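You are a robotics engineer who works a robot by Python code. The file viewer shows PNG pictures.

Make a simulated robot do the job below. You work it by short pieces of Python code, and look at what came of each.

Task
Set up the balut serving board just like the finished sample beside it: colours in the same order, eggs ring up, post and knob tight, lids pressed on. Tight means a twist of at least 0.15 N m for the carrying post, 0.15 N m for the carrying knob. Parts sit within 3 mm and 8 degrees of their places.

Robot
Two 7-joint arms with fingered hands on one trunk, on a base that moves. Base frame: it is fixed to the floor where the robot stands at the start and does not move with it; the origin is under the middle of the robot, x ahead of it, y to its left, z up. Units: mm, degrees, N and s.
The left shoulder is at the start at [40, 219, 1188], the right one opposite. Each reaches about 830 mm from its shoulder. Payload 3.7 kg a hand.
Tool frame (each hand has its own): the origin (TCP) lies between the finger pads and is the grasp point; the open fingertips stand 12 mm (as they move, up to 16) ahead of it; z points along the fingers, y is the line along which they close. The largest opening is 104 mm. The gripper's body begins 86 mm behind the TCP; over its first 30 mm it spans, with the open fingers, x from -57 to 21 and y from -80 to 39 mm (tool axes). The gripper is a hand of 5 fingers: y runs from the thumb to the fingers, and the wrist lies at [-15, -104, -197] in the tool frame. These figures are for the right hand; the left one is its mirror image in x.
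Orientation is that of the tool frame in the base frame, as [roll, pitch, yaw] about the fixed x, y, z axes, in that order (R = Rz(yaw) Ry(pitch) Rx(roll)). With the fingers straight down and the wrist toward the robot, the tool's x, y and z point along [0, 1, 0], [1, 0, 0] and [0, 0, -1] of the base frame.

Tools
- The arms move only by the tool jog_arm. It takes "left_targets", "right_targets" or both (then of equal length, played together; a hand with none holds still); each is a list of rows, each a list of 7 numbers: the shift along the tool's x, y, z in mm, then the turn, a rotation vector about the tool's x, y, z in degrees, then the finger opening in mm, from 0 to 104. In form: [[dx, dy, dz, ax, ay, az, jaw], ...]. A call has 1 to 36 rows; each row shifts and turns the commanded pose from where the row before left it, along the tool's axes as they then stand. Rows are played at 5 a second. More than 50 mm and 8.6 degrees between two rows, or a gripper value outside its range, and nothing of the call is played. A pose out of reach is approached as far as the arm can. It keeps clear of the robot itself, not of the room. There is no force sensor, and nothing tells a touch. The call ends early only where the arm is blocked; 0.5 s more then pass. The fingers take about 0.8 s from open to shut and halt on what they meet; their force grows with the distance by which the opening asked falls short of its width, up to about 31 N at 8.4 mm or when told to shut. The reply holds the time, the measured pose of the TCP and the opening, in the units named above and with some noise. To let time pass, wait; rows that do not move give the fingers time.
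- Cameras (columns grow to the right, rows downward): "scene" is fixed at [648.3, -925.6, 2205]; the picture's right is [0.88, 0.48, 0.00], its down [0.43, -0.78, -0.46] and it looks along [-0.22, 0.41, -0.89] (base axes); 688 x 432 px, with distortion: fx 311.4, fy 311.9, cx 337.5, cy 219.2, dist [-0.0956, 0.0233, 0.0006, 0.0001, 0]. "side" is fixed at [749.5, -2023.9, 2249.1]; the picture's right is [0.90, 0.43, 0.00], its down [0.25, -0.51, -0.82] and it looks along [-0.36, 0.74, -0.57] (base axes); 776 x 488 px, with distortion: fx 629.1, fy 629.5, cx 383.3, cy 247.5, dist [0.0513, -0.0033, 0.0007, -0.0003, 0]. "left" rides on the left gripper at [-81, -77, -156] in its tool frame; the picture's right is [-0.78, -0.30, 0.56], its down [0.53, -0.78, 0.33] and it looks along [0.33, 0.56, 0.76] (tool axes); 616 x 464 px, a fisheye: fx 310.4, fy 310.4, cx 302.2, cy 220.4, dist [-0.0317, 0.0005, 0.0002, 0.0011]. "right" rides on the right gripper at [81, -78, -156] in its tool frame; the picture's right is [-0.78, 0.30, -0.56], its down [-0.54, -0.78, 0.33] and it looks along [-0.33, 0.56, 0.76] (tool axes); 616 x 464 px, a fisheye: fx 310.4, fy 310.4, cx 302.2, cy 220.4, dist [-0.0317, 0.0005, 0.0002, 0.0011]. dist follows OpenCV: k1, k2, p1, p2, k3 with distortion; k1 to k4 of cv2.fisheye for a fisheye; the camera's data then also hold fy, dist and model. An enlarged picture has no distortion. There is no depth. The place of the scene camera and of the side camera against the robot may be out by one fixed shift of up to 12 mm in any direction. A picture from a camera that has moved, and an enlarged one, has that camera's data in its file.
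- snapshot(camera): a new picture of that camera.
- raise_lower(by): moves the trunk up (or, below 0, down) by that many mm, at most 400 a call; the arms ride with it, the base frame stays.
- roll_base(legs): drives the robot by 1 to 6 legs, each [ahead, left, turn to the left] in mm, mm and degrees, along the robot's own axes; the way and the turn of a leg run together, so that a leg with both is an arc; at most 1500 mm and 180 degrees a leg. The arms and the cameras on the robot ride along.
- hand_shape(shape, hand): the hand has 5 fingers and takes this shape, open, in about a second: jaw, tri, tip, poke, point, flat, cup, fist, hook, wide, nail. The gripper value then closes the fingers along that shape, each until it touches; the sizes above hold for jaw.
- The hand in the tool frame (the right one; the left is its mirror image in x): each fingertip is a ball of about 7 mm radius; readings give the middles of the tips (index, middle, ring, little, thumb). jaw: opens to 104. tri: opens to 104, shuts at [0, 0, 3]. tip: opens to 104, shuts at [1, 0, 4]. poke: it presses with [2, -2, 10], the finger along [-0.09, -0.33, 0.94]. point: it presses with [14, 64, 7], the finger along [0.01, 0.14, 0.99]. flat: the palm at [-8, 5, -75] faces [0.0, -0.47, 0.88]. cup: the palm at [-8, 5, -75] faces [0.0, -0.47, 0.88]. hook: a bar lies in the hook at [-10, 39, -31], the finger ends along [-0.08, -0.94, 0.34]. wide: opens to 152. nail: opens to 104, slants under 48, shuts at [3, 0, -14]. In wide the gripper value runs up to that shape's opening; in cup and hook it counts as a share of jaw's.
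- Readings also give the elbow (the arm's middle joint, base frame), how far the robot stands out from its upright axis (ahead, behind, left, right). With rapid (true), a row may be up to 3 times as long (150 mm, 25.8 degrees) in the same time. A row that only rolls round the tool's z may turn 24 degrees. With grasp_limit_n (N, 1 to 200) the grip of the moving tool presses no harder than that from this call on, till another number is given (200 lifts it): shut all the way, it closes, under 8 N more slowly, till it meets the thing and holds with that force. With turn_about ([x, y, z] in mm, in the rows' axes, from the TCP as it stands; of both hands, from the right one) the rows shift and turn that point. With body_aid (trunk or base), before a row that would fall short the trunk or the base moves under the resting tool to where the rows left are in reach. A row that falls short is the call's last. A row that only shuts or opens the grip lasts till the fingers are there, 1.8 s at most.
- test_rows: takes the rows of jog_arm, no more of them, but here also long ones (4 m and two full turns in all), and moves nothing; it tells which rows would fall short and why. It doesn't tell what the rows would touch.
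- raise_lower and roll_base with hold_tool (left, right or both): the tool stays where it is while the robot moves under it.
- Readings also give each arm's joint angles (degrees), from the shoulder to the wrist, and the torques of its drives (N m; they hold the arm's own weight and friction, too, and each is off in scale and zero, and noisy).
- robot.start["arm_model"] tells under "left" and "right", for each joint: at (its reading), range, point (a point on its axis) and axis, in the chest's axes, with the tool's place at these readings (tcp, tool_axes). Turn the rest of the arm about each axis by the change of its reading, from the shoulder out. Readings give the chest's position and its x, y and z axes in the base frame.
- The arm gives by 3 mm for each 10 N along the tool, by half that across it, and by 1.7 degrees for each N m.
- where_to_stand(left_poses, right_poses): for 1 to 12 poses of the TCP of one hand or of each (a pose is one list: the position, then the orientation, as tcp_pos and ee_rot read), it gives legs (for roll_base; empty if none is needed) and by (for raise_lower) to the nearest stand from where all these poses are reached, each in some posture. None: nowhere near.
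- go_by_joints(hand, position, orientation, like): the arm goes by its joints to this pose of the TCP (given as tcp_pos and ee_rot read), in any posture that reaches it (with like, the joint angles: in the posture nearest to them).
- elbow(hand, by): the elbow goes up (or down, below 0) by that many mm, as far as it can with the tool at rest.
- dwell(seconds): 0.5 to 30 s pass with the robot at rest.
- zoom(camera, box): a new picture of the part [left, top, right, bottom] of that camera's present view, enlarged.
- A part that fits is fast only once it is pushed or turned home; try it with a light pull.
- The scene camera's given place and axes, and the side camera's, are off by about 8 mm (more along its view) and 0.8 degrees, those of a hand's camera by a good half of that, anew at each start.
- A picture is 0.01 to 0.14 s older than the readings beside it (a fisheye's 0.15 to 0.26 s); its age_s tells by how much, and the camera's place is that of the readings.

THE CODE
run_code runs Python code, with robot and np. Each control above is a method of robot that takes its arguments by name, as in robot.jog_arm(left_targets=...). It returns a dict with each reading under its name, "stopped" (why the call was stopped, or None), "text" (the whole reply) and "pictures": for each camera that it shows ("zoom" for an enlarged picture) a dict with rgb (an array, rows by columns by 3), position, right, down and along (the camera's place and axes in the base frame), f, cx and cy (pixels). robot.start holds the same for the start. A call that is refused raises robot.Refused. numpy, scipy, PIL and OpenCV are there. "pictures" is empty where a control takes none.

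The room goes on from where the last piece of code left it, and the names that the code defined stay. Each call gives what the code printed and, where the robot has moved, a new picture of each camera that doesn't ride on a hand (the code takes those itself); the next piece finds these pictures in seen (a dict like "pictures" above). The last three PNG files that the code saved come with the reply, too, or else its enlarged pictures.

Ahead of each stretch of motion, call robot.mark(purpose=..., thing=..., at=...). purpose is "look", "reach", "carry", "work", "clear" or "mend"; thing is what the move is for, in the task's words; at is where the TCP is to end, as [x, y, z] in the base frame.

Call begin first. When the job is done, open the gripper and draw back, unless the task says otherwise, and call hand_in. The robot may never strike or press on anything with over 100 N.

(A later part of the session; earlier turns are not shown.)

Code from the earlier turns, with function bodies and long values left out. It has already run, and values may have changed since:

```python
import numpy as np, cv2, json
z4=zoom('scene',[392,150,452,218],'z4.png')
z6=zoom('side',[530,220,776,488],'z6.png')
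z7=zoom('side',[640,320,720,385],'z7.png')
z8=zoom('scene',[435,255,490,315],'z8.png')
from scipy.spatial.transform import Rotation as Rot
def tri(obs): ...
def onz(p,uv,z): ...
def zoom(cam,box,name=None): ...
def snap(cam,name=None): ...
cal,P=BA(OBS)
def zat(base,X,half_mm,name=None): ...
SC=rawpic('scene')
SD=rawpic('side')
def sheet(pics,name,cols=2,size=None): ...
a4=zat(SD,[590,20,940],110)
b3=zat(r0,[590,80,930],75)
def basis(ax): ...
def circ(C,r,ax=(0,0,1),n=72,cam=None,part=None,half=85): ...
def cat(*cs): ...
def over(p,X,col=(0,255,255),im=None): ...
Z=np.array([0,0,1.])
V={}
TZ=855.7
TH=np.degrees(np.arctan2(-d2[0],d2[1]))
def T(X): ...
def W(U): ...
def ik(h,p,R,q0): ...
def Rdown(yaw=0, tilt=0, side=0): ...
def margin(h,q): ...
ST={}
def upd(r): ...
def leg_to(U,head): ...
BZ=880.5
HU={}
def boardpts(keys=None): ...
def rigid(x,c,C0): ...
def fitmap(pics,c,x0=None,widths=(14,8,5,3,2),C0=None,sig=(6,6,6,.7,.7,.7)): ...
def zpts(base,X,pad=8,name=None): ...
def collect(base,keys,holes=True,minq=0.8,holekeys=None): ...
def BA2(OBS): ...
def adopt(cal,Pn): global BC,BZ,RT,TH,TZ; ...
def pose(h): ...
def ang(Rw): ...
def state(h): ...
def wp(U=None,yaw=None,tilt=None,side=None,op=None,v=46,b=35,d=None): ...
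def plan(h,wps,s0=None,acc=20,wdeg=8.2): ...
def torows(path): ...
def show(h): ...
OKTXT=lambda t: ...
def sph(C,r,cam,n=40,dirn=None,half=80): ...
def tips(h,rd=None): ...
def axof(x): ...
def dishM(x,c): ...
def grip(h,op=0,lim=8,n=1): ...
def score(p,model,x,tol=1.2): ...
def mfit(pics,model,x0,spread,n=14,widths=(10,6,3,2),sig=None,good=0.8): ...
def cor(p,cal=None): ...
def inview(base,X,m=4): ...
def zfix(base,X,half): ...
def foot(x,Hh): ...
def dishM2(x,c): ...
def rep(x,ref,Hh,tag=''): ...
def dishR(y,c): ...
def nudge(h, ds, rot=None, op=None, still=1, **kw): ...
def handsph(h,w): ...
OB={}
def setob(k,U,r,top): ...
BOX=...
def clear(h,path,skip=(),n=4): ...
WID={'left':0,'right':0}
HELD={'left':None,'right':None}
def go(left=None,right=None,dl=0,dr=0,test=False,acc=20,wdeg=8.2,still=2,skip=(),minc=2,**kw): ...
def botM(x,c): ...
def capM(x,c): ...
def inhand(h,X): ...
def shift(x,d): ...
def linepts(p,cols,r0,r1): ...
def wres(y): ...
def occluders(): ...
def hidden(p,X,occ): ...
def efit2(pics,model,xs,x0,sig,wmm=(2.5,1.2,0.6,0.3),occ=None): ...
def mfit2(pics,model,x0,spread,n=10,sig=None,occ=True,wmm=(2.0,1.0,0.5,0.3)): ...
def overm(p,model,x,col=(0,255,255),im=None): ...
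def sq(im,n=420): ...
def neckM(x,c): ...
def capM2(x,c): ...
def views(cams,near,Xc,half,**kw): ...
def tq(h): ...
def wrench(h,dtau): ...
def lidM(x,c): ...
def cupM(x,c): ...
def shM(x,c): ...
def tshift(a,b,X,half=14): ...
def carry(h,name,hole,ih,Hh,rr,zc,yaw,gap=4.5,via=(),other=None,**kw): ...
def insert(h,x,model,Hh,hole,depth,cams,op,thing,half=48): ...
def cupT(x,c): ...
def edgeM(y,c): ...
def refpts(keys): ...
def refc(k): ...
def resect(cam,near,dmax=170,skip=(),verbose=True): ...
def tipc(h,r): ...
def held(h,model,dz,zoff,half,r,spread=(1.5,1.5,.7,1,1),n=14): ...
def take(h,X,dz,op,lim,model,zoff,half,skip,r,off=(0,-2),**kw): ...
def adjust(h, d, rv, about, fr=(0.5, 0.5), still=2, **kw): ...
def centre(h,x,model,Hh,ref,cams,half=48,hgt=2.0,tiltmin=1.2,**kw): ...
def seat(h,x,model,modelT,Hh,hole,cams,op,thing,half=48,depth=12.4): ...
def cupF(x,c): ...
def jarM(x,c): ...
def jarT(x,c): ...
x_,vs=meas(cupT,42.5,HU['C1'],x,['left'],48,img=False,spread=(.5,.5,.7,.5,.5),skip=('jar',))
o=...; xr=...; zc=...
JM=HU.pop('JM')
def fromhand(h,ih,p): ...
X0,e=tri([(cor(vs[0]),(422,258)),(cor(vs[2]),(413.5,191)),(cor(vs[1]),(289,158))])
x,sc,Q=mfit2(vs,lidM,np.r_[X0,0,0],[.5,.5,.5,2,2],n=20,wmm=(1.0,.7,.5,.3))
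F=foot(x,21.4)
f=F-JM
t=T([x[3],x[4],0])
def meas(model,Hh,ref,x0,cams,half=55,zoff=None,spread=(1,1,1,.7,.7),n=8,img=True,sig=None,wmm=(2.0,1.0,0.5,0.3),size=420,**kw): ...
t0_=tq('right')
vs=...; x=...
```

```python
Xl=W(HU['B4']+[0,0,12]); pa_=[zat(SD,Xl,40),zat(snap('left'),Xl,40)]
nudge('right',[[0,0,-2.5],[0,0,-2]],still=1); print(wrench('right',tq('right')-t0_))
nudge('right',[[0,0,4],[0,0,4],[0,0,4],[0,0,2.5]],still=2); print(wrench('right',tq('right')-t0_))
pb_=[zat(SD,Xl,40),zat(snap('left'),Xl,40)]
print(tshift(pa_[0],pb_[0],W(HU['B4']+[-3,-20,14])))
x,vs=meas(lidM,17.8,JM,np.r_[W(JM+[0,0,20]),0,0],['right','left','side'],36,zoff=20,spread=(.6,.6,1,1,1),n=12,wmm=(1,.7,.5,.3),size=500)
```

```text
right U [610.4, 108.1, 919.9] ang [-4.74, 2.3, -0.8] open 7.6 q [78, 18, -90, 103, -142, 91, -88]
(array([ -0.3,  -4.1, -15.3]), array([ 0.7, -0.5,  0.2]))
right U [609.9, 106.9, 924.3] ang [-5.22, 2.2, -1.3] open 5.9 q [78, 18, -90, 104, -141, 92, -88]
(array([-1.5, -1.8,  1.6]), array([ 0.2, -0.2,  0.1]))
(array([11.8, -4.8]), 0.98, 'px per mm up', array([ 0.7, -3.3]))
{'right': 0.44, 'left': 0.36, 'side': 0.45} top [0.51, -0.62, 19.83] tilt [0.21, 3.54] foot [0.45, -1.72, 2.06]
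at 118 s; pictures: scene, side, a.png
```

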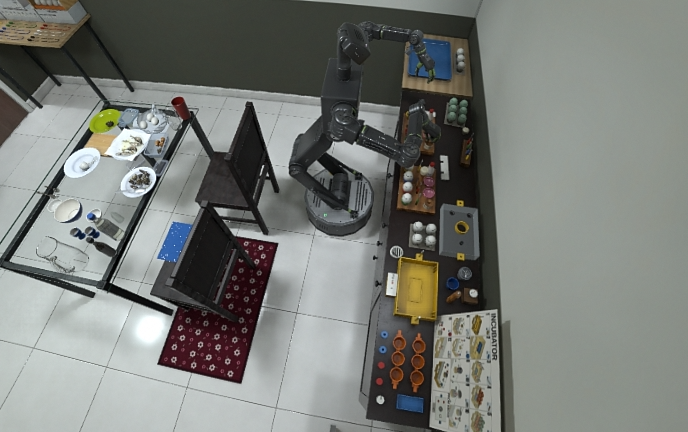

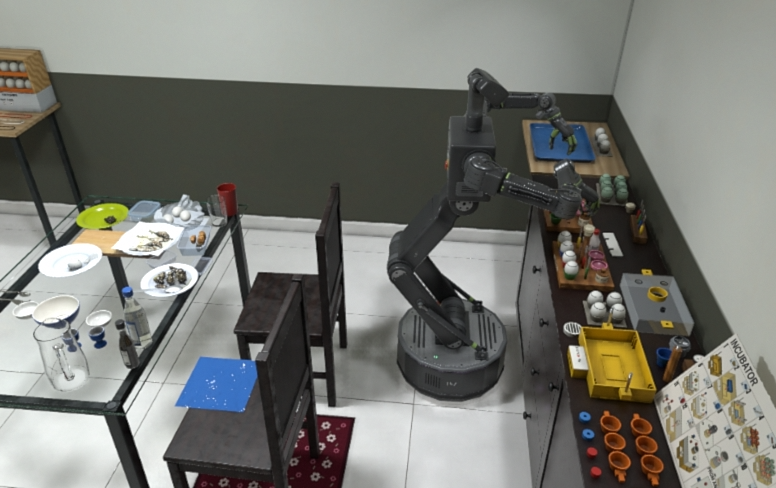

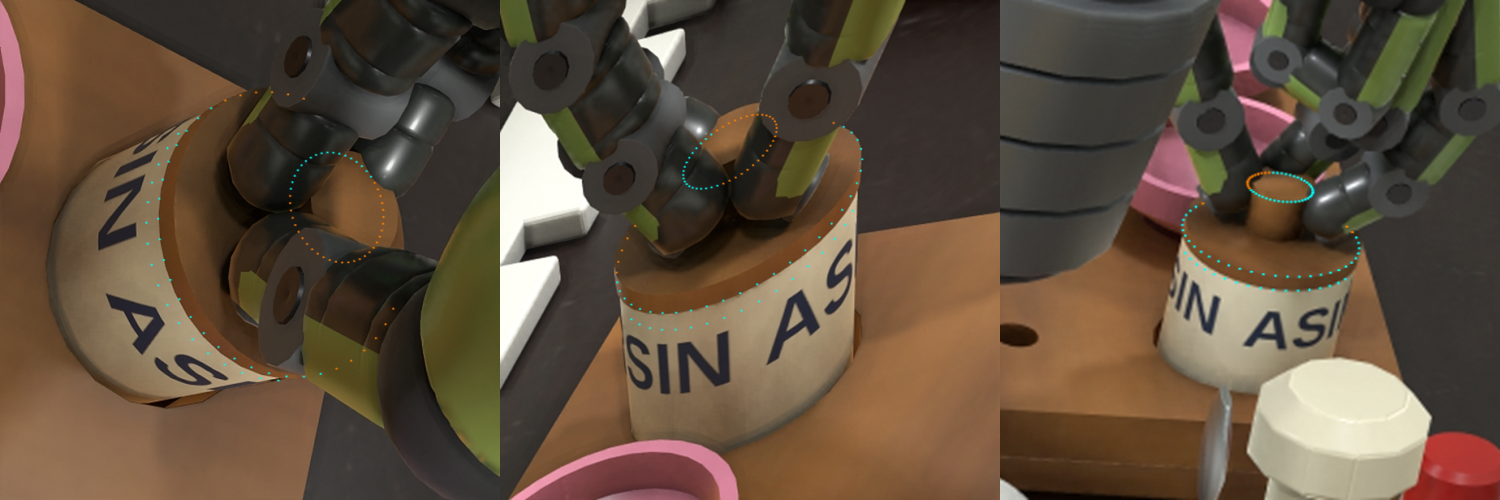

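```python
robot.mark(purpose='clear',thing='lid of the salt jar',at=W([610,105,980]).tolist())
nudge('right',[[0,0.5,-2],[0,0,-1.5]],still=0); grip('right',40,12,n=2); WID['right']=0; HELD['right']=None; setob('jar',HU['B4'],21,BZ+33); setob('jar_k',HU['B4'],8,BZ+47)
x,vs=meas(lidM,17.8,JM,np.r_[W(JM+[0,0,18]),0,0],['right','left','side'],36,zoff=20,spread=(.6,.6,.6,1,1),n=12,wmm=(1,.7,.5,.3))
f1=zoom('scene',[340,200,420,420]); f2=zoom('side',[490,290,620,488]); sheet([f1,f2],'b.png')
```

```text
right U [609.9, 106.9, 920.3] ang [-5.32, 2.3, -1.3] open 6.7 q [78, 18, -90, 104, -141, 92, -87]
right U [610.1, 106.8, 920.1] ang [-5.22, 2.2, -1.3] open 39.3 q [78, 18, -90, 104, -141, 92, -87]
  tips [9.0, 26.7, 3.4] [-8.5, 27.2, 3.1] [0.6, -28.1, 2.8]
{'right': 0.92, 'left': 0.92, 'side': 0.92} top [-0.08, -1.04, 18.02] tilt [-0.14, 0.36] foot [-0.03, -1.15, 0.22]
at 121 s; pictures: scene, side, a.png, b.png
```

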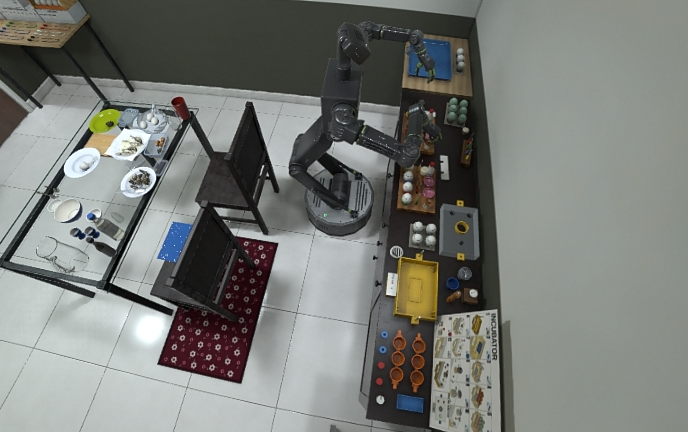

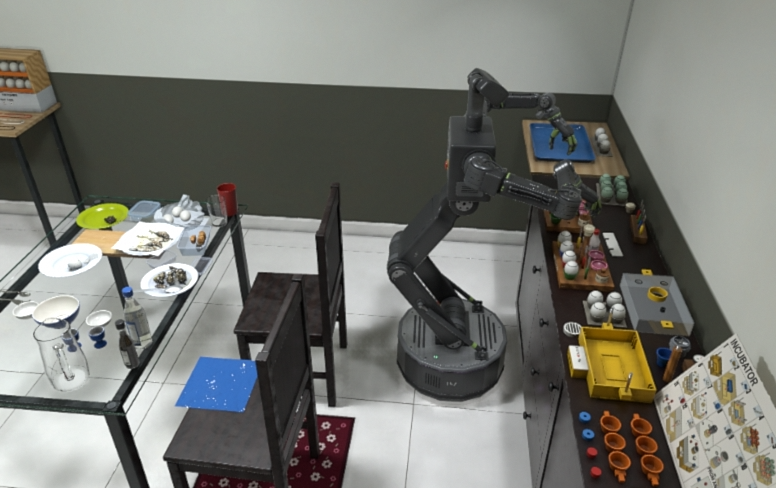

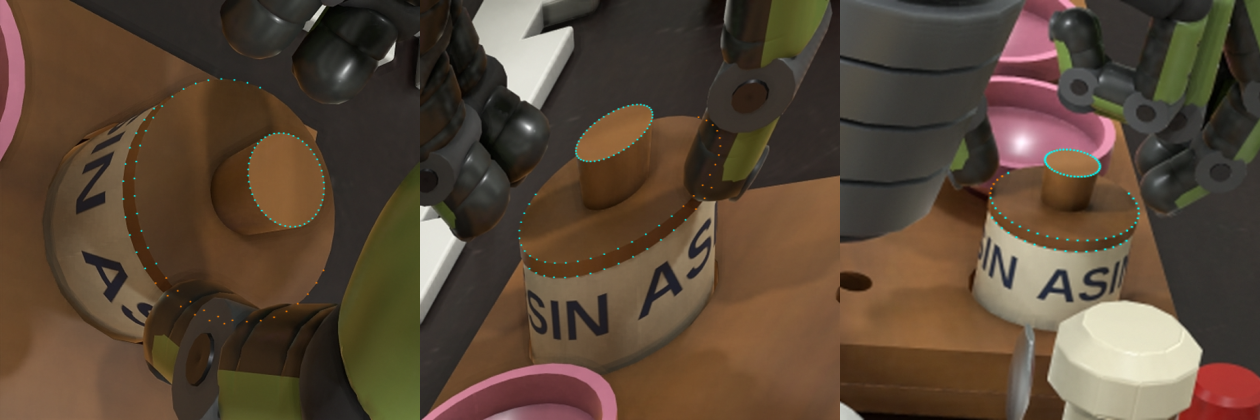

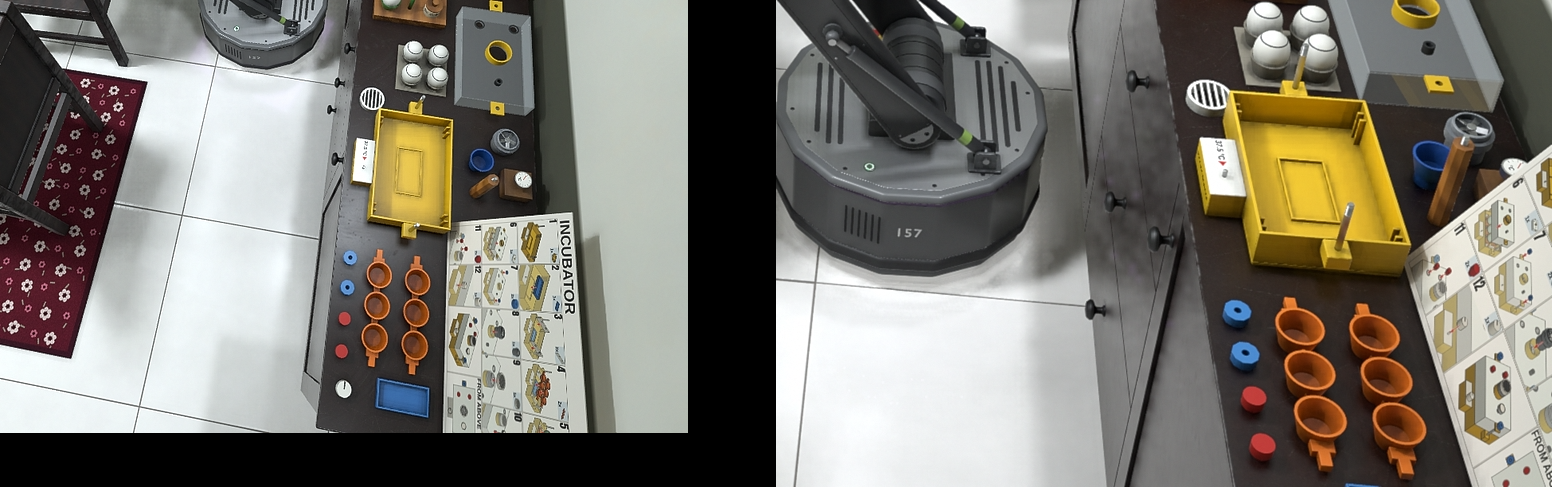

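```python
for a,b in [((339,83),(334,201)),((330,110),(314,309)),((335,160),(378,238)),((347,48),(356,79))]:
    X,e=tri([(cor(f1),a),(cor(f2),b)]); print(T(X),e)
print('poster',T(tri([(cor(f1),(449,221)),(cor(f2),(631,264))])[0]),T(tri([(cor(z8),(603,394)),(cor(z6),(694,206))])[0]))
BL=T(P['blue']); print(BL,T(P['post']))
def reach(h,U,a,base,cz=1188,q0=None):
    Rb=Rot.from_euler('z',base[2],degrees=True).as_matrix(); a=np.r_[a,0,0][:3]
    return ik(h,Rb.T@(np.array(U,float)-[base[0],base[1],cz]),Rb.T@Rdown(*a),np.array(ST[h+'_joint angles']) if q0 is None else q0)
for yaw,side in[(0,-12),(-8,-12),(-8,-15),(0,-15),(8,-12),(0,-8)]:
    path=np.array([[BL[0],BL[1],z,yaw,0,side,66] for z in(1000,960,930,894)])
    print(yaw,side,clear('right',path,('blue',)),[ (vb,margin('right',reach('right',BL,[yaw,0,side],(112,vb,2))[0])) for vb in(-250,-300,-350)],'C2',[(y2,margin('right',reach('right',HU['C2']+[0,0,30],[y2,0,side],(112,97,2))[0])) for y2 in(10,25)])
print(Rdown(0,0,-12)@[0,0,-100])
```

```text
[ 431.1 -332.7  455.3] [2.6, 2.6]
[ 428.6 -334.9  205.5] [1.1, 1.1]
[ 428.  -660.6  717.3] [0.9, 0.9]
[ 427.7 -333.4  710.8] [0.3, 0.3]
poster [ 688.  -793.8  845.6] [ 832.9 -800.  1115.3]
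[ 742.3 -657.4  896.8] [ 739.6 -723.1  989.8]
0 -12 [('fan', 6), ('tray', 13), ('thermo', 14), ('post', 17)] [(-250, (25, 7)), (-300, (33, 7)), (-350, (37, 5))] C2 [(10, (13, 2)), (25, (17, 2))]
-8 -12 [('thermo', 10), ('fan', 13), ('post', 14), ('tray', 14)] [(-250, (34, 7)), (-300, (38, 5)), (-350, (35, 5))] C2 [(10, (13, 2)), (25, (17, 2))]
-8 -15 [('thermo', 11), ('fan', 12), ('tray', 14), ('post', 17)] [(-250, (36, 7)), (-300, (36, 5)), (-350, (34, 5))] C2 [(10, (11, 2)), (25, (15, 2))]
0 -15 [('fan', 5), ('tray', 13), ('thermo', 14), ('post', 19)] [(-250, (27, 7)), (-300, (35, 7)), (-350, (35, 5))] C2 [(10, (11, 2)), (25, (15, 2))]
8 -12 [('fan', 0), ('tray', 13), ('post', 17), ('thermo', 19)] [(-250, (13, 7)), (-300, (23, 7)), (-350, (31, 7))] C2 [(10, (13, 2)), (25, (17, 2))]
0 -8 [('fan', 7), ('post', 10), ('thermo', 13), ('tray', 13)] [(-250, (21, 7)), (-300, (29, 7)), (-350, (38, 7))] C2 [(10, (15, 2)), (25, (20, 2))]
[ 0.  20.8 97.8]
at 121 s; pictures: none, as the robot has not moved
```

```python
setob('pin2',[588,-850,0],4,981)
robot.mark(purpose='reach',thing='blue egg cup',at=W(BL).tolist())
DV=-325
go(right=[wp(d=[0,0,60],b=25),wp([735,-30,1010],-8,0,-5,b=70),wp([BL[0]+3,BL[1]-DV+3,1015],-8,0,-10,68)],still=0)
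x_,y_,h_=ST['robot x, y, heading']; U0=T([x_,y_,0]); print(U0,h_-TH)
r=upd(robot.roll_base(legs=[leg_to((U0[0],U0[1]+DV),h_-TH)])); show('right'); show('left'); print(ST['robot x, y, heading'])
o=Rdown(-8,0,-10)@np.array([-1.5,-3.5,0])
go(right=[wp(BL-o+[0,0,75],-8,0,-10,b=20),wp(BL-o+[0,0,22],v=30)])
b=snap('right'); zc=zat(b,P['blue']-[0,0,18],55); xr,sc,Q=mfit2([zc],cupM,P['blue'],[2,2,1],n=10,wmm=(3,1.5,.7,.3)); print(T(xr),sc)
sheet([b,overm(zc,cupM,xr)],'a.png',cols=2)
```

```text
right clearance [('jar', -2), ('jar_k', 10), ('board', 29), ('dish2', 32)]
Traceback (most recent call last):
  File "code74", line 5, in <module>
    go(right=[wp(d=[0,0,60],b=25),wp([735,-30,1010],-8,0,-5,b=70),wp([BL[0]+3,BL[1]-DV+3,1015],-8,0,-10,68)],still=0)
    ~~^^^^^^^^^^^^^^^^^^^^^^^^^^^^^^^^^^^^^^^^^^^^^^^^^^^^^^^^^^^^^^^^^^^^^^^^^^^^^^^^^^^^^^^^^^^^^^^^^^^^^^^^^^^^^^^
  File "code34", line 10, in go
    if c[0][1]<minc and not test: raise RuntimeError('too close')
                                  ^^^^^^^^^^^^^^^^^^^^^^^^^^^^^^^
RuntimeError: too close
at 121 s; pictures: none, as the robot has not moved
```

```python
go(right=[wp(d=[0,0,60],b=25),wp([735,-30,1010],-8,0,-5,b=70),wp([BL[0]+3,BL[1]-DV+3,1015],-8,0,-10,68)],still=0,skip=('jar',))
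x_,y_,h_=ST['robot x, y, heading']; U0=T([x_,y_,0]); print(U0,h_-TH)
r=upd(robot.roll_base(legs=[leg_to((U0[0],U0[1]+DV),h_-TH)])); show('right'); show('left'); print(ST['robot x, y, heading'])
o=Rdown(-8,0,-10)@np.array([-1.5,-3.5,0])
go(right=[wp(BL-o+[0,0,75],-8,0,-10,b=20),wp(BL-o+[0,0,22],v=30)])
b=snap('right'); zc=zat(b,P['blue']-[0,0,18],55); xr,sc,Q=mfit2([zc],cupM,P['blue'],[2,2,1],n=10,wmm=(3,1.5,.7,.3)); print(T(xr),sc)
sheet([b,overm(zc,cupM,xr)],'a.png',cols=2)
```

```text
right U [746.5, -330.5, 1016.7] ang [-8.15, 0.1, -10.1] open 69.0 q [87, 58, -81, 73, -118, 67, -153]
  off by [1.2, -1.1, 1.7, -0.2, 0.1, -0.1]
[111.   93.6   0. ] 2.5296682198784417
right U [746.9, -655.4, 1015.7] ang [-7.89, -0.1, -9.9] open 69.0 q [87, 58, -81, 73, -118, 67, -154]
left U [539.7, 163.9, 1021.3] ang [-29.87, -0.1, 0.1] open 69.2 q [52, 84, -43, 108, 95, -63, -11]
[182.3, -175.2, 21.2]
right U [745.6, -655.2, 919.2] ang [-7.89, -0.1, -9.9] open 69.0 q [77, 57, -83, 72, -123, 56, -148]
  off by [-0.4, 1.3, 0.6, 0.1, -0.1, 0.1]
[ 741.1 -656.9  895.2] 0.88
at 129 s; pictures: scene, side, a.png
```

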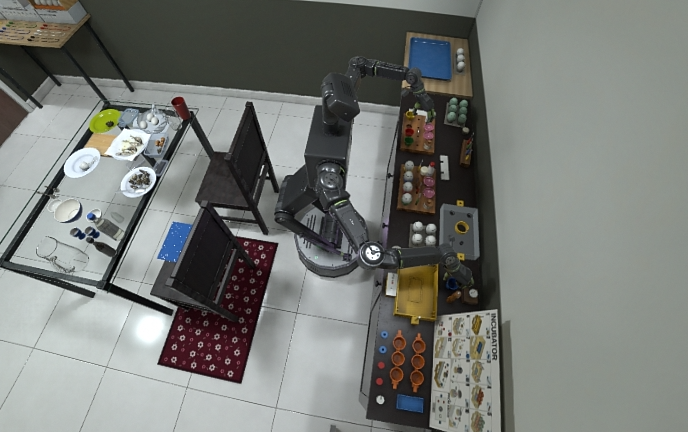

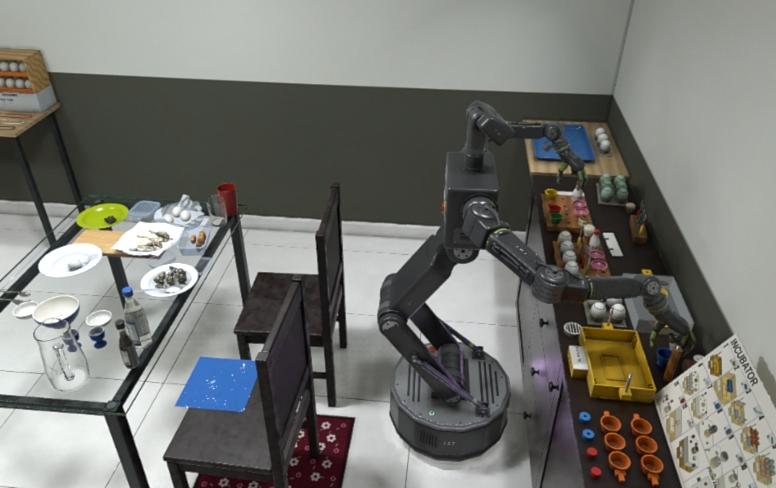

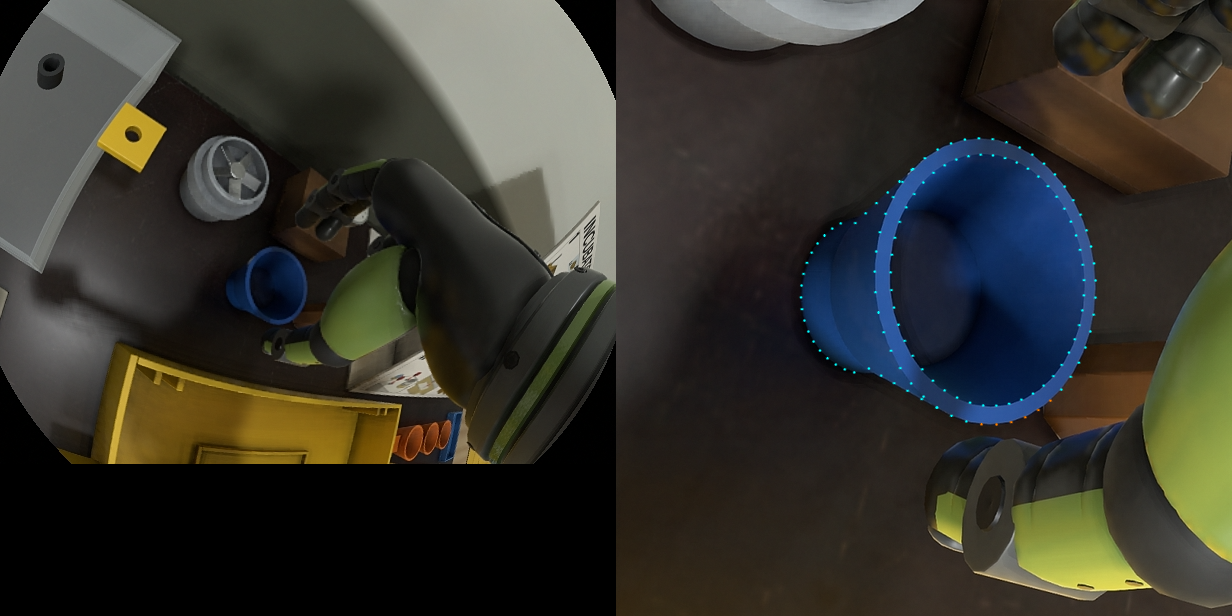

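```python
X,e=tri([(cor(z8),(353,233)),(cor(z7),(421,293))]); print('block top corner',T(X),e,[T(onz(cor(z8),uv,X[2])) for uv in[(453,249),(453,345),(355,330)]],T(onz(cor(zc),(349,103),TZ)))
U=T(X); BOX['block']=(U[0]-2,U[0]+58,U[1]-56,U[1]+1,U[2]+1)
B_=T(xr); o=Rdown(-8,0,-10)@np.array([-1.5,-3.5,0])
print(clear('right',np.array([np.r_[B_-o+[0,0,-3.2],-8,0,-10,63]]),('blue',),6))
g1=zat(SD,W([742,-690,950]),80); g2=zat(SC,W([742,-690,950]),80); sheet([g1,g2],'a.png')
```

```text
block top corner [ 795.1 -666.2  888.4] [0.2, 0.2] [array([ 855.5, -666.1,  888.4]), array([ 853.3, -725.3,  888.4]), array([ 795.4, -726. ,  888.4])] [ 791.6 -665.8  854.2]
[('block', 5), ('thermo', 9), ('fan', 11), ('post', 14), ('tray', 18), ('pin', 78)]
at 129 s; pictures: a.png
```

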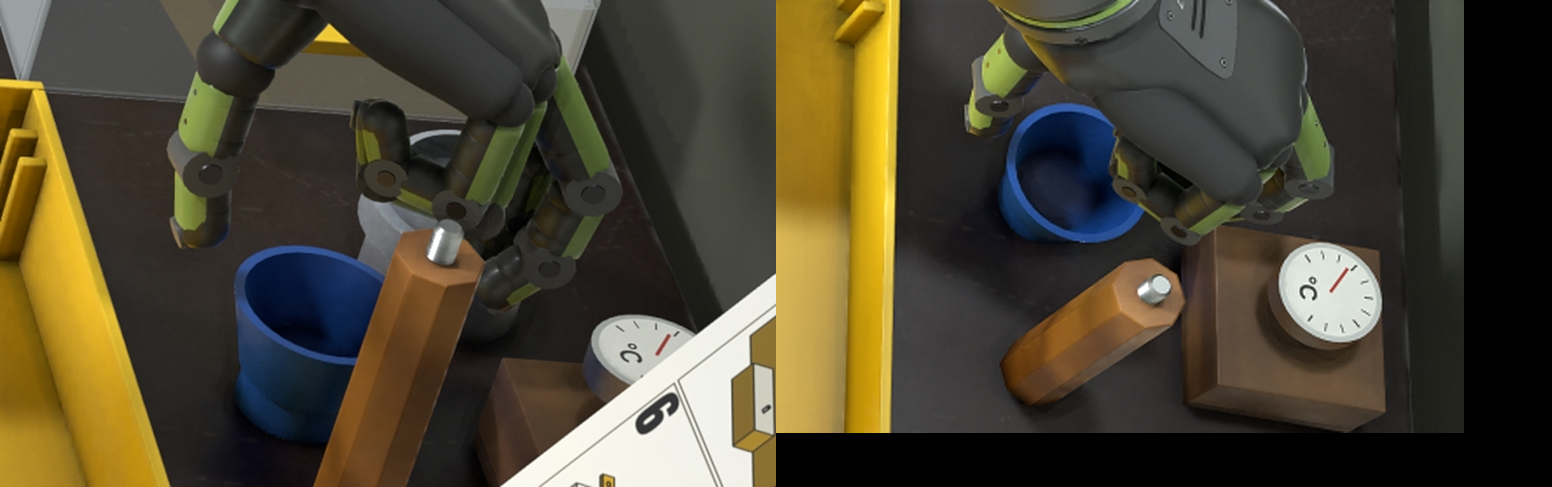

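```python
def take(h,X,dz,op,lim,model,zoff,half,skip,r,off=(0,-2),**kw):
    U=T(X[:3]); s=state(h); o=Rdown(*s[3:6])@np.array([off[0],off[1],0])
    go(**{h:[wp(U+[0,0,dz]-o,op=op,v=18)]},still=0,skip=skip)
    grip(h,0,lim,n=2); return held(h,model,dz,zoff,half,r,**kw)
x,ih=take('right',xr,-3.0,63,9,cupM,18,48,('blue',),25,off=(-1.5,-3))
```

```text
right clearance [('block', 5), ('thermo', 9), ('fan', 11), ('post', 14)]
right U [745.1, -657.6, 891.3] ang [-7.89, -0.1, -10.0] open 63.8 q [74, 56, -84, 70, -124, 52, -147]
  off by [0.9, -1.8, -0.6, -0.0, 0.0, -0.1]
right U [745.0, -657.7, 891.4] ang [-7.89, -0.1, -9.9] open 41.1 q [74, 56, -84, 70, -124, 52, -147]
  tips [9.0, 25.6, 4.0] [-9.5, 27.4, 4.1] [0.1, -31.5, 2.9]
in hand [-0.3 -4.  -4.3] tilt [ 0.7 -0.7] 0.88 tips [-3.  -1.8 29.9]
at 131 s; pictures: scene, side, a.png
```

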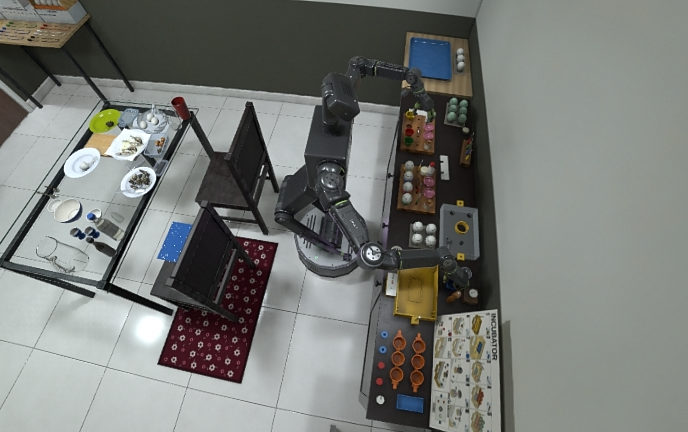

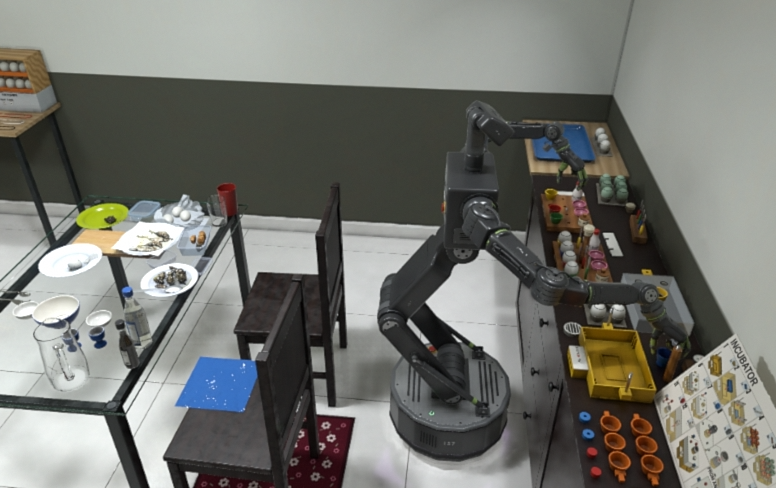

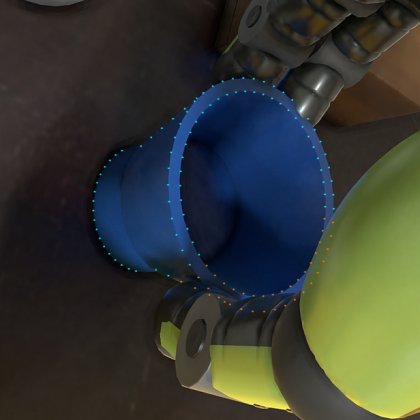

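```python
robot.mark(purpose='carry',thing='blue egg cup',at=W(HU['C2']+[0,0,28]).tolist())
OB.pop('blue'); WID['right']=48; HELD['right']=(16,39)
go(right=[wp(d=[0,3,110],v=40)],still=0)
r=upd(robot.roll_base(legs=[leg_to((U0[0],U0[1]),2.5)])); show('right'); print(ST['robot x, y, heading'])
tgt=HU['C2']+[0,0,42.5+4.5]-Rdown(8,0,-10)@ih
go(right=[wp([725,-60,1000],-2,b=70),wp([tgt[0]+5,tgt[1]-8,975],8,0,-10,b=25),wp(tgt,v=20)],skip=('board',))
x,vs=meas(cupF,42.5,HU['C2'],np.r_[W(HU['C2']+[0,0,47]),0,0],['right','left','side','scene'],48,spread=(1.5,1.5,1.5,1.2,1.2),n=14,wmm=(3,1.5,.7,.3))
```

```text
right U [743.4, -653.4, 1002.0] ang [-7.89, -0.1, -9.9] open 40.1 q [85, 58, -80, 74, -119, 66, -152]
  off by [-1.6, 1.3, 0.6, 0.0, 0.0, 0.0]
right U [739.6, -330.9, 1002.3] ang [-7.69, -0.1, -10.1] open 40.1 q [85, 58, -80, 74, -119, 66, -152]
[73.7, 121.6, 21.6]
right U [502.5, 235.8, 921.7] ang [7.79, -0.2, -10.0] open 38.7 q [84, -8, -97, 96, -132, 99, -85]
{'right': 0.5, 'left': 0.48, 'side': 0.36, 'scene': 0.2} top [0.89, 0.14, 49.29] tilt [1.49, 0.17] foot [-0.21, 0.01, 6.8]
at 139 s; pictures: scene, side, a.png
```

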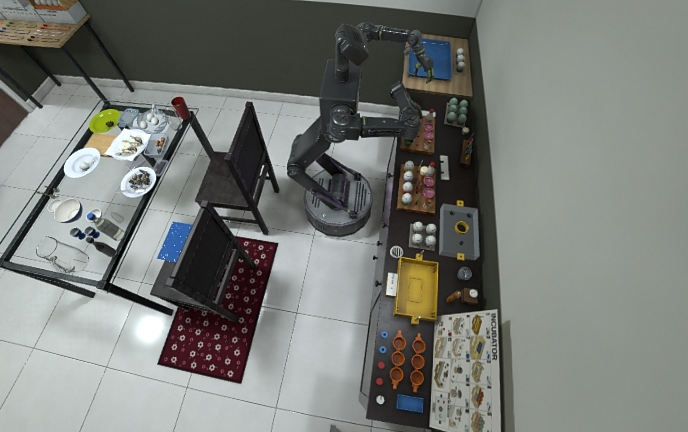

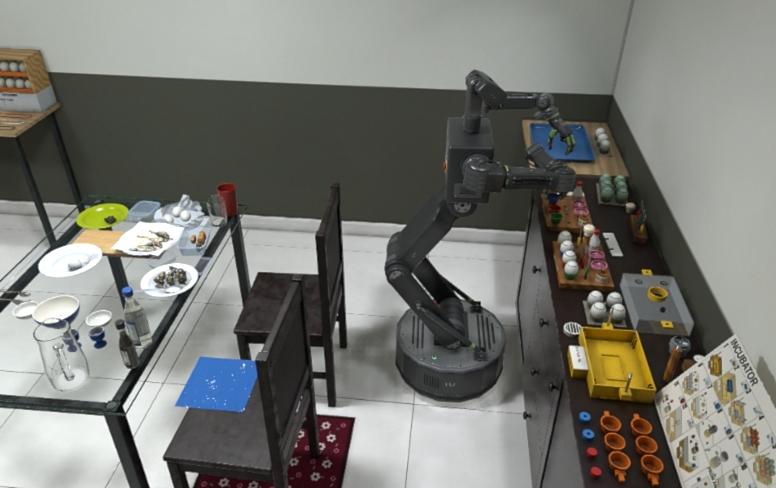

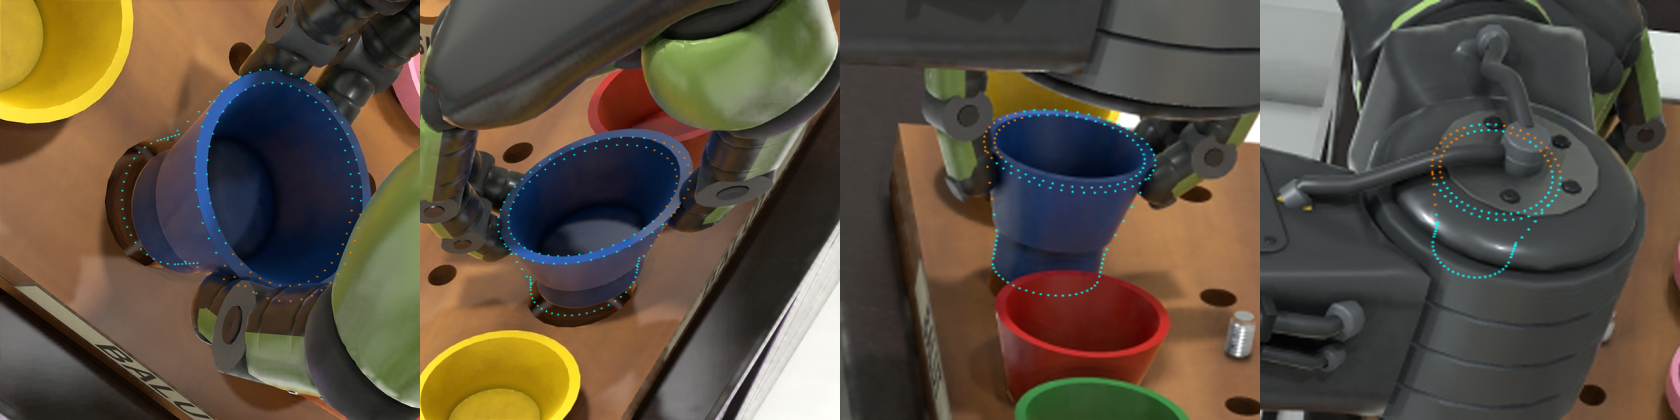

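```python
x,sc,Q=mfit2(vs[:3],cupF,np.r_[W(HU['C2']+[0,0,49]),W([0,5,0])[:2]],[1,1,1,3,3],n=30,wmm=(2,1.2,.6,.3)); rep(x,HU['C2'],42.5,str(Q))
sheet([sq(overm(p,cupF,x),520) for p in vs[:3]],'a.png',cols=3); print(ST['right_fingertips'])
```

```text
[0.77, 0.79, 0.63] top [0.57, 0.23, 50.97] tilt [1.94, 4.56] foot [-0.87, -3.15, 8.63]
[[9.1, 23.3, 4.0], [-9.1, 24.4, 4.1], [-24.3, -3.7, -65.8], [-37.2, -4.8, -70.6], [-0.8, -30.4, 3.1]]
at 139 s; pictures: a.png
```

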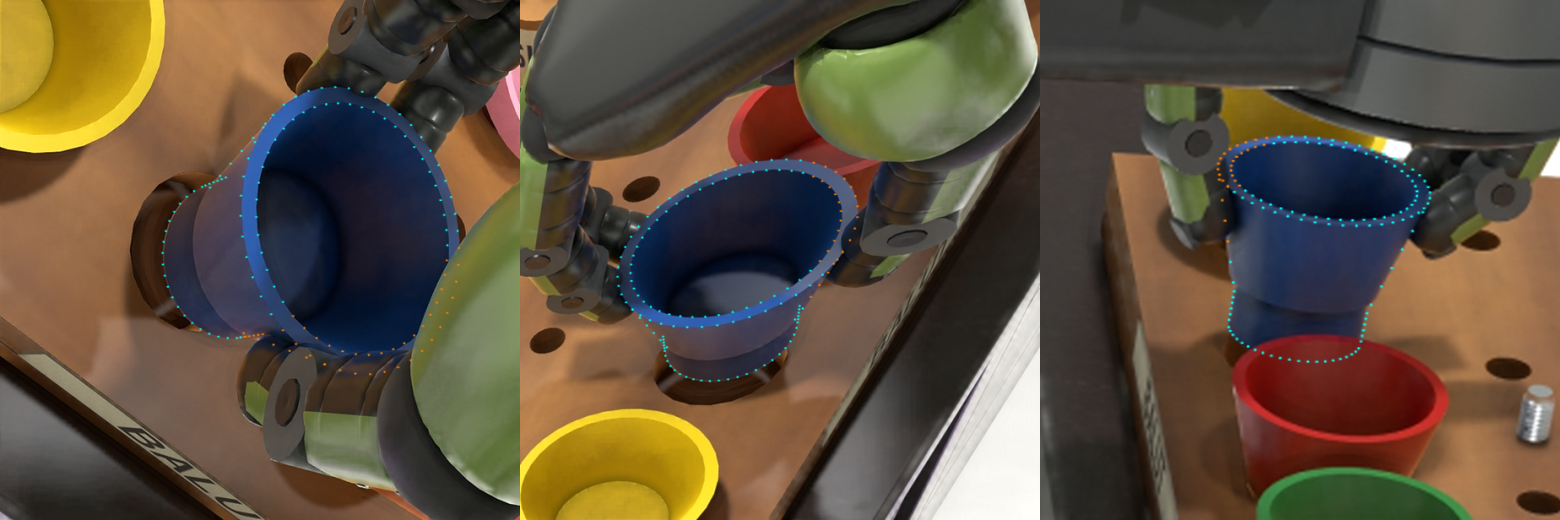

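```python
x=centre('right',x,cupF,42.5,HU['C2'],['right','left','side'],48,hgt=2.5,n=12)
x,ok=seat('right',x,cupF,cupT,42.5,'C2',['right','left','side'],68,'blue egg cup')
```

```text
right U [501.1, 235.9, 915.1] ang [7.78, 2.39, -5.91] open 38.7 q [83, -6, -98, 100, -136, 97, -80]
{'right': 0.83, 'left': 0.82, 'side': 0.55} top [-0.26, -0.41, 46.08] tilt [-0.06, 0.02] foot [-0.22, -0.43, 3.58]
right U [503.3, 235.9, 901.9] ang [7.78, 2.39, -5.91] open 38.7 q [78, -5, -97, 99, -141, 98, -83]
{'right': 0.85, 'left': 0.84, 'side': 0.41} top [0.26, 0.3, 30.36] tilt [0.06, -0.37] foot [0.22, 0.57, -12.14]
right U [503.5, 235.7, 901.8] ang [7.78, 2.39, -5.91] open 68.6 q [78, -5, -97, 99, -141, 98, -83]
  tips [8.5, 40.9, 4.1] [-9.0, 41.4, 4.0] [-0.3, -41.3, 2.9]
at 143 s; pictures: scene, side, a.png
```

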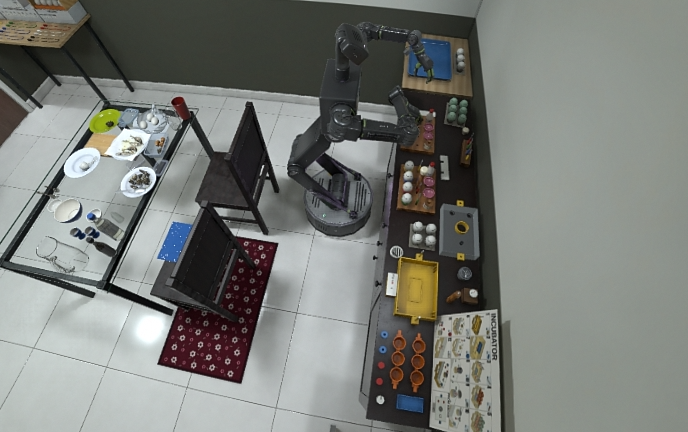

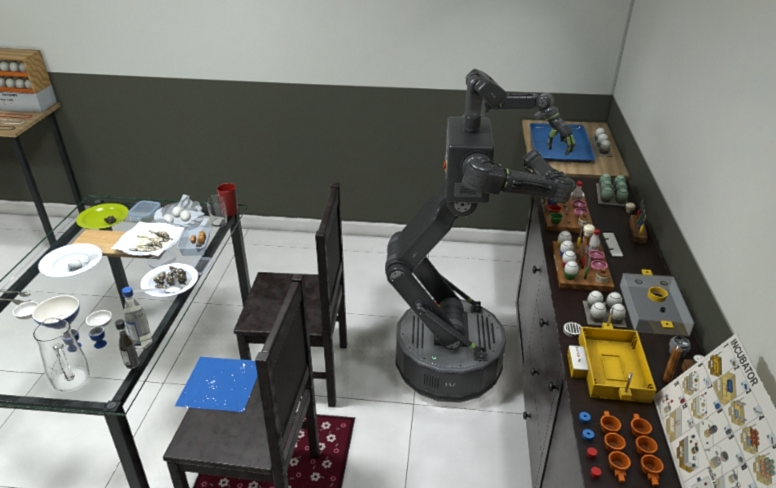

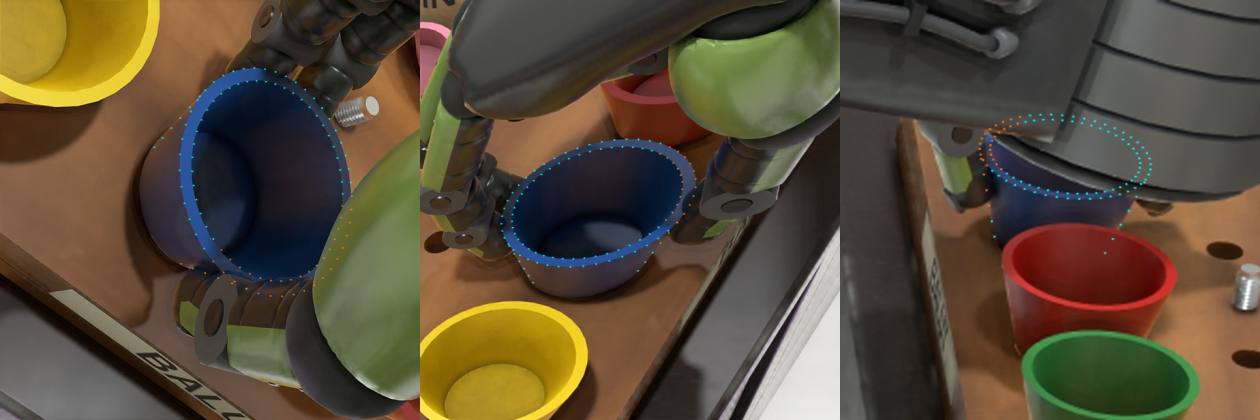

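```python
setob('blue',HU['C2'],26,BZ+30.5)
def esil(C,ax,a,c,cam,n=40,rng_=(0,180)):
    e1,e2,e3=basis(ax); M=np.c_[e1*a,e2*a,e3*c]; o=np.linalg.solve(M,cam-C); L=np.linalg.norm(o); d=o/L
    h=np.cross([0,0,1.],d); h/=np.linalg.norm(h); up=np.cross(d,h); t=np.radians(np.linspace(*rng_,n)); r=np.sqrt(1-1/L**2)
    return (d/L+r*(np.outer(np.cos(t),h)+np.outer(np.sin(t),up)))@M.T+C,(np.outer(-np.sin(t),h)+np.outer(np.cos(t),up))@M.T
def eggR(y,c,lo=25):
    C=y[:3]; a,c1,hr,c2=y[3:7]; rr=lambda h:a*np.sqrt(1-(h/c1)**2)
    return cat(esil(C,Z,a,c1,c),esil(C,Z,a,c2,c,6,(-lo,-3)),esil(C,Z,a,c2,c,6,(183,180+lo)),circ(C+[0,0,hr+0.6],rr(hr+0.6),n=48,cam=c,part='near',half=95),circ(C+[0,0,hr-0.6],rr(hr-0.6),n=48,cam=c,part='near',half=95))
EG={}
for k in('e1','e2','e3','e4'):
    ps=V['eggs'][:2]+([V['eggs'][2]] if k=='e2' else [])
    y,sc,Q=mfit2(ps,eggR,np.r_[P[k]-[0,0,18],22,26,18,30],[1,1,1.5,.5,1,1,1],n=14,occ=False); EG[k]=y; print(k,T(y[:3]),y[3:],Q)
ys,sc,Q=mfit2([b3,a4,z4],eggR,np.r_[W([509.4,-77.7,BZ+40]),EG['e2'][3:]],[1,1,2,.3,.5,.5,1],n=16,occ=False); print('sample',T(ys[:3])-[0,0,BZ],ys[3:],Q)
def rimM(y,c): return circ(y[:3],y[3],n=48,cam=c,part='near',half=95)
yr,sc,Q=mfit2(V['eggs'],rimM,np.r_[EG['e2'][:2],882,25],[.3,.3,2,1],n=10,occ=False); print('carton rim',T(yr[:3]),yr[3],Q)
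sheet([over(p,np.vstack([eggR(EG[k],cor(p)['position'])[0] for k in EG]+[rimM(yr,cor(p)['position'])[0]])) for p in V['eggs'][1:]]+[over(p,eggR(ys,cor(p)['position'])[0]) for p in(a4,b3)],'a.png')
```

```text
e1 [ 575.2 -409.5  895.8] [23.5 27.9 19.1 31.4] [0.47, 0.75]
e2 [ 638.2 -406.2  893. ] [23.5 27.9 19.  31.2] [0.7, 0.71, 0.55]
e3 [ 575.9 -468.   893.3] [23.5 27.7 17.4 32. ] [0.77, 0.81]
e4 [ 637.2 -471.8  895.8] [22.8 28.1 18.9 30.9] [0.48, 0.51]
sample [509.4 -77.7  41.7] [23.5 27.1 18.4 32.3] [0.67, 0.76, 0.84]
carton rim [ 638.1 -406.5  882. ] 26.137673167623667 [0.85, 0.51, 0.35]
at 143 s; pictures: a.png
```

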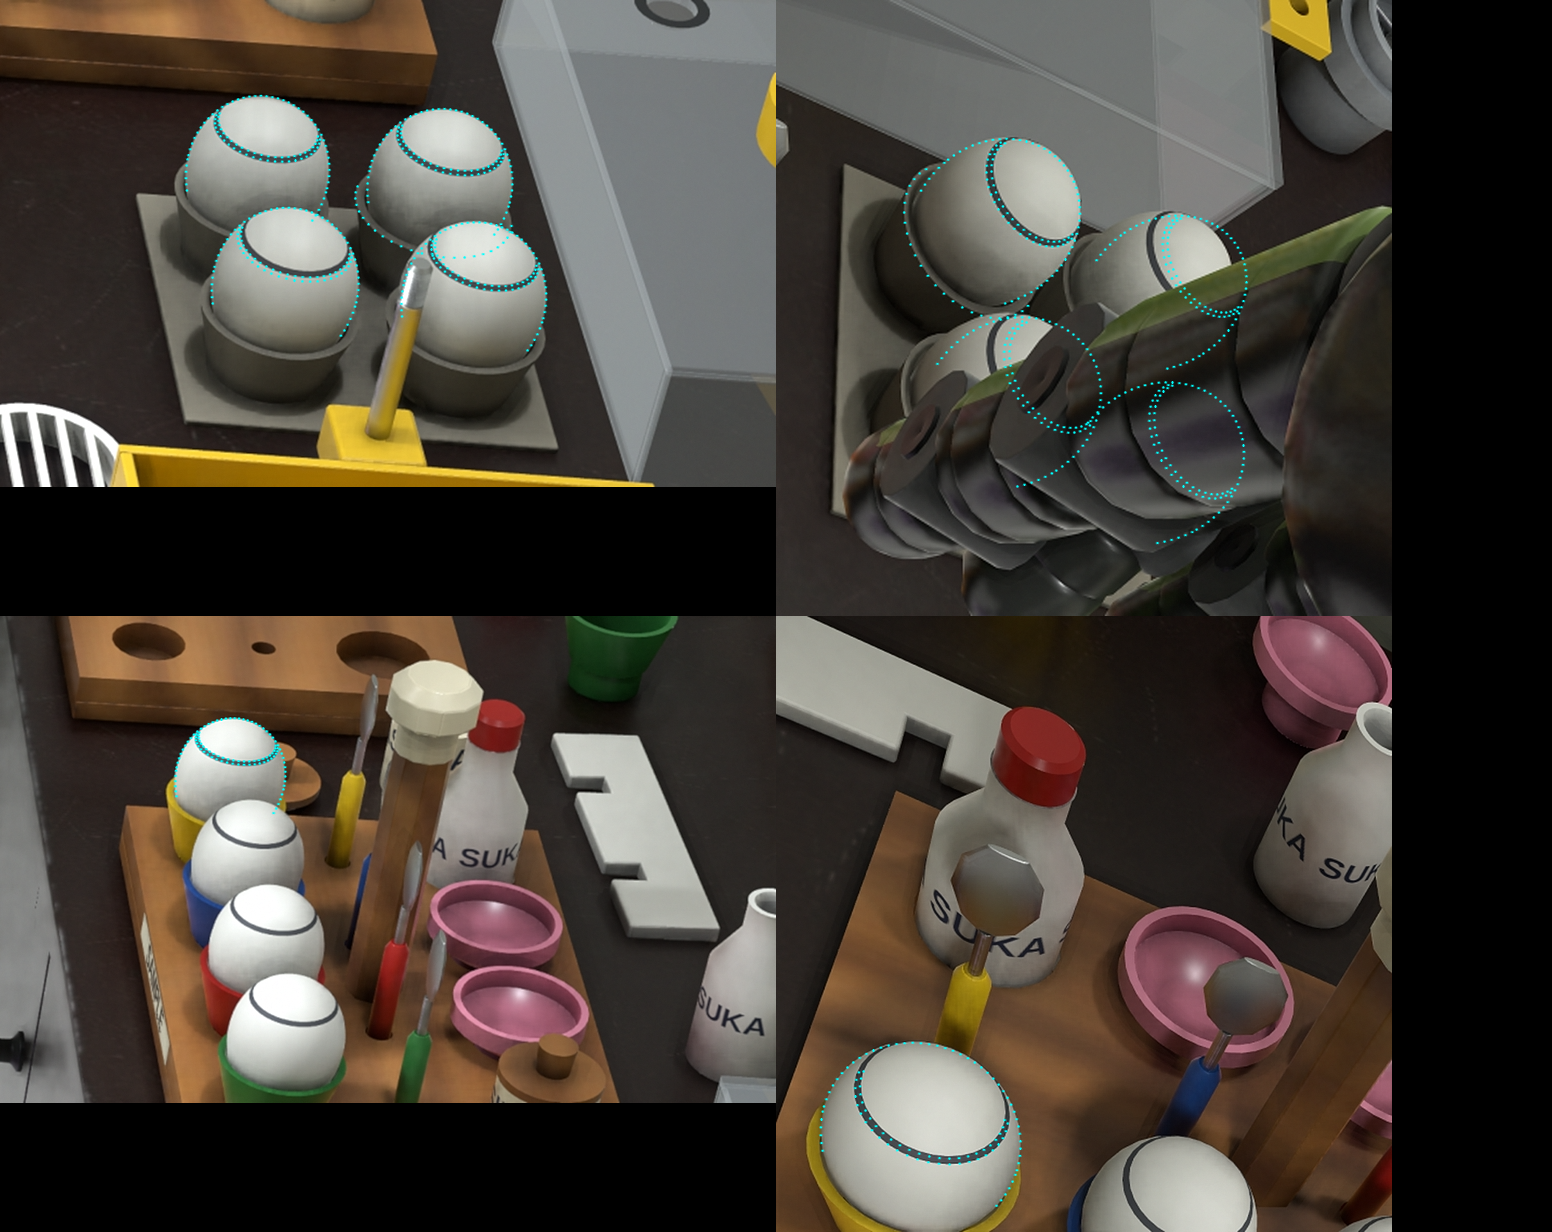

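```python
EA,EC,EH,EC2=23.5,27.6,18.8,31.5
def eggM(x,c,lo=22):
    C=np.array(x[:3]); ax=axof(x); ax=ax/np.linalg.norm(ax); rr=lambda h:EA*np.sqrt(1-(h/EC)**2)
    return cat(esil(C,ax,EA,EC,c),esil(C,ax,EA,EC2,c,5,(-lo,-3)),esil(C,ax,EA,EC2,c,5,(183,180+lo)),circ(C+ax*(EH+.6),rr(EH+.6),ax,n=56,cam=c,part='near',half=110),circ(C+ax*(EH-.6),rr(EH-.6),ax,n=56,cam=c,part='near',half=110))
EU={'e1':np.array([576,-406.3,893]),'e2':np.array([638.2,-406.3,893]),'e3':np.array([576,-468.2,893]),'e4':np.array([638.1,-468.3,893])}
def eggob(k,U): setob(k,U,23.5,U[2]+8); setob(k+'t',U,19,U[2]+19); setob(k+'u',U,12,U[2]+28)
for k in EU: eggob(k,EU[k])
eks=lambda k:(k,k+'t',k+'u')
def to_egg(k,yaw=-45,test=False):
    U=EU[k]; o=Rdown(yaw)@np.array([-1.5,-3,0]); s=state('right')
    robot.mark(purpose='reach',thing='egg',at=W(U+[0,0,3]).tolist())
    go(right=[wp([s[0],s[1],985],b=28),wp([700,-20,1000],-10,0,0,b=80),wp([700,-260,1000],-35,b=70),wp([U[0]-o[0],U[1]-o[1],985],yaw,0,0,62,b=25),wp(U-o+[0,0,34],v=30)],test=test)
    if test: return
    b=snap('right'); z=zat(b,W(U),48); xr,sc,Q=mfit2([z],eggM,np.r_[W(U),0,0],[1.5,1.5,.8,1,1],n=10); print(T(xr[:3]),xr[3:],sc)
    return xr,z
xr,z=to_egg('e1')
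x_,vs=meas(cupT,42.5,HU['C2'],x,['left','side'],48,img=False,spread=(.5,.5,.7,.5,.5))
sheet([sq(overm(vs[0],cupT,x_),520),sq(overm(z,eggM,xr),520)],'a.png',cols=2)
```

```text
right clearance [('blue', 2), ('board', 10), ('e2t', 11), ('e1t', 12)]
right U [579.9, -406.9, 921.7] ang [-44.67, -0.1, 0.2] open 62.8 q [79, 84, -91, 104, -130, 67, -102]
  off by [0.7, 0.4, -5.3, 0.3, -0.1, 0.2]
[ 578.2 -404.8  891.6] [ 0.1 -0.5] 0.81
  left fix [-0.41, -0.08, -1.11, 0.01, -0.08, -0.1] [0.07, 0.07, 0.2] ['S1', 'S2', 'S3', 'S4', 'dish1', 'f1', 'f2', 'f3', 'k1', 'k2', 'k3', 'l0', 'l1', 'l2']
{'left': 0.82, 'side': 0.84} top [0.22, 0.5, 29.88] tilt [0.01, -0.03] foot [0.21, 0.52, -12.62]
at 149 s; pictures: scene, side, a.png
```

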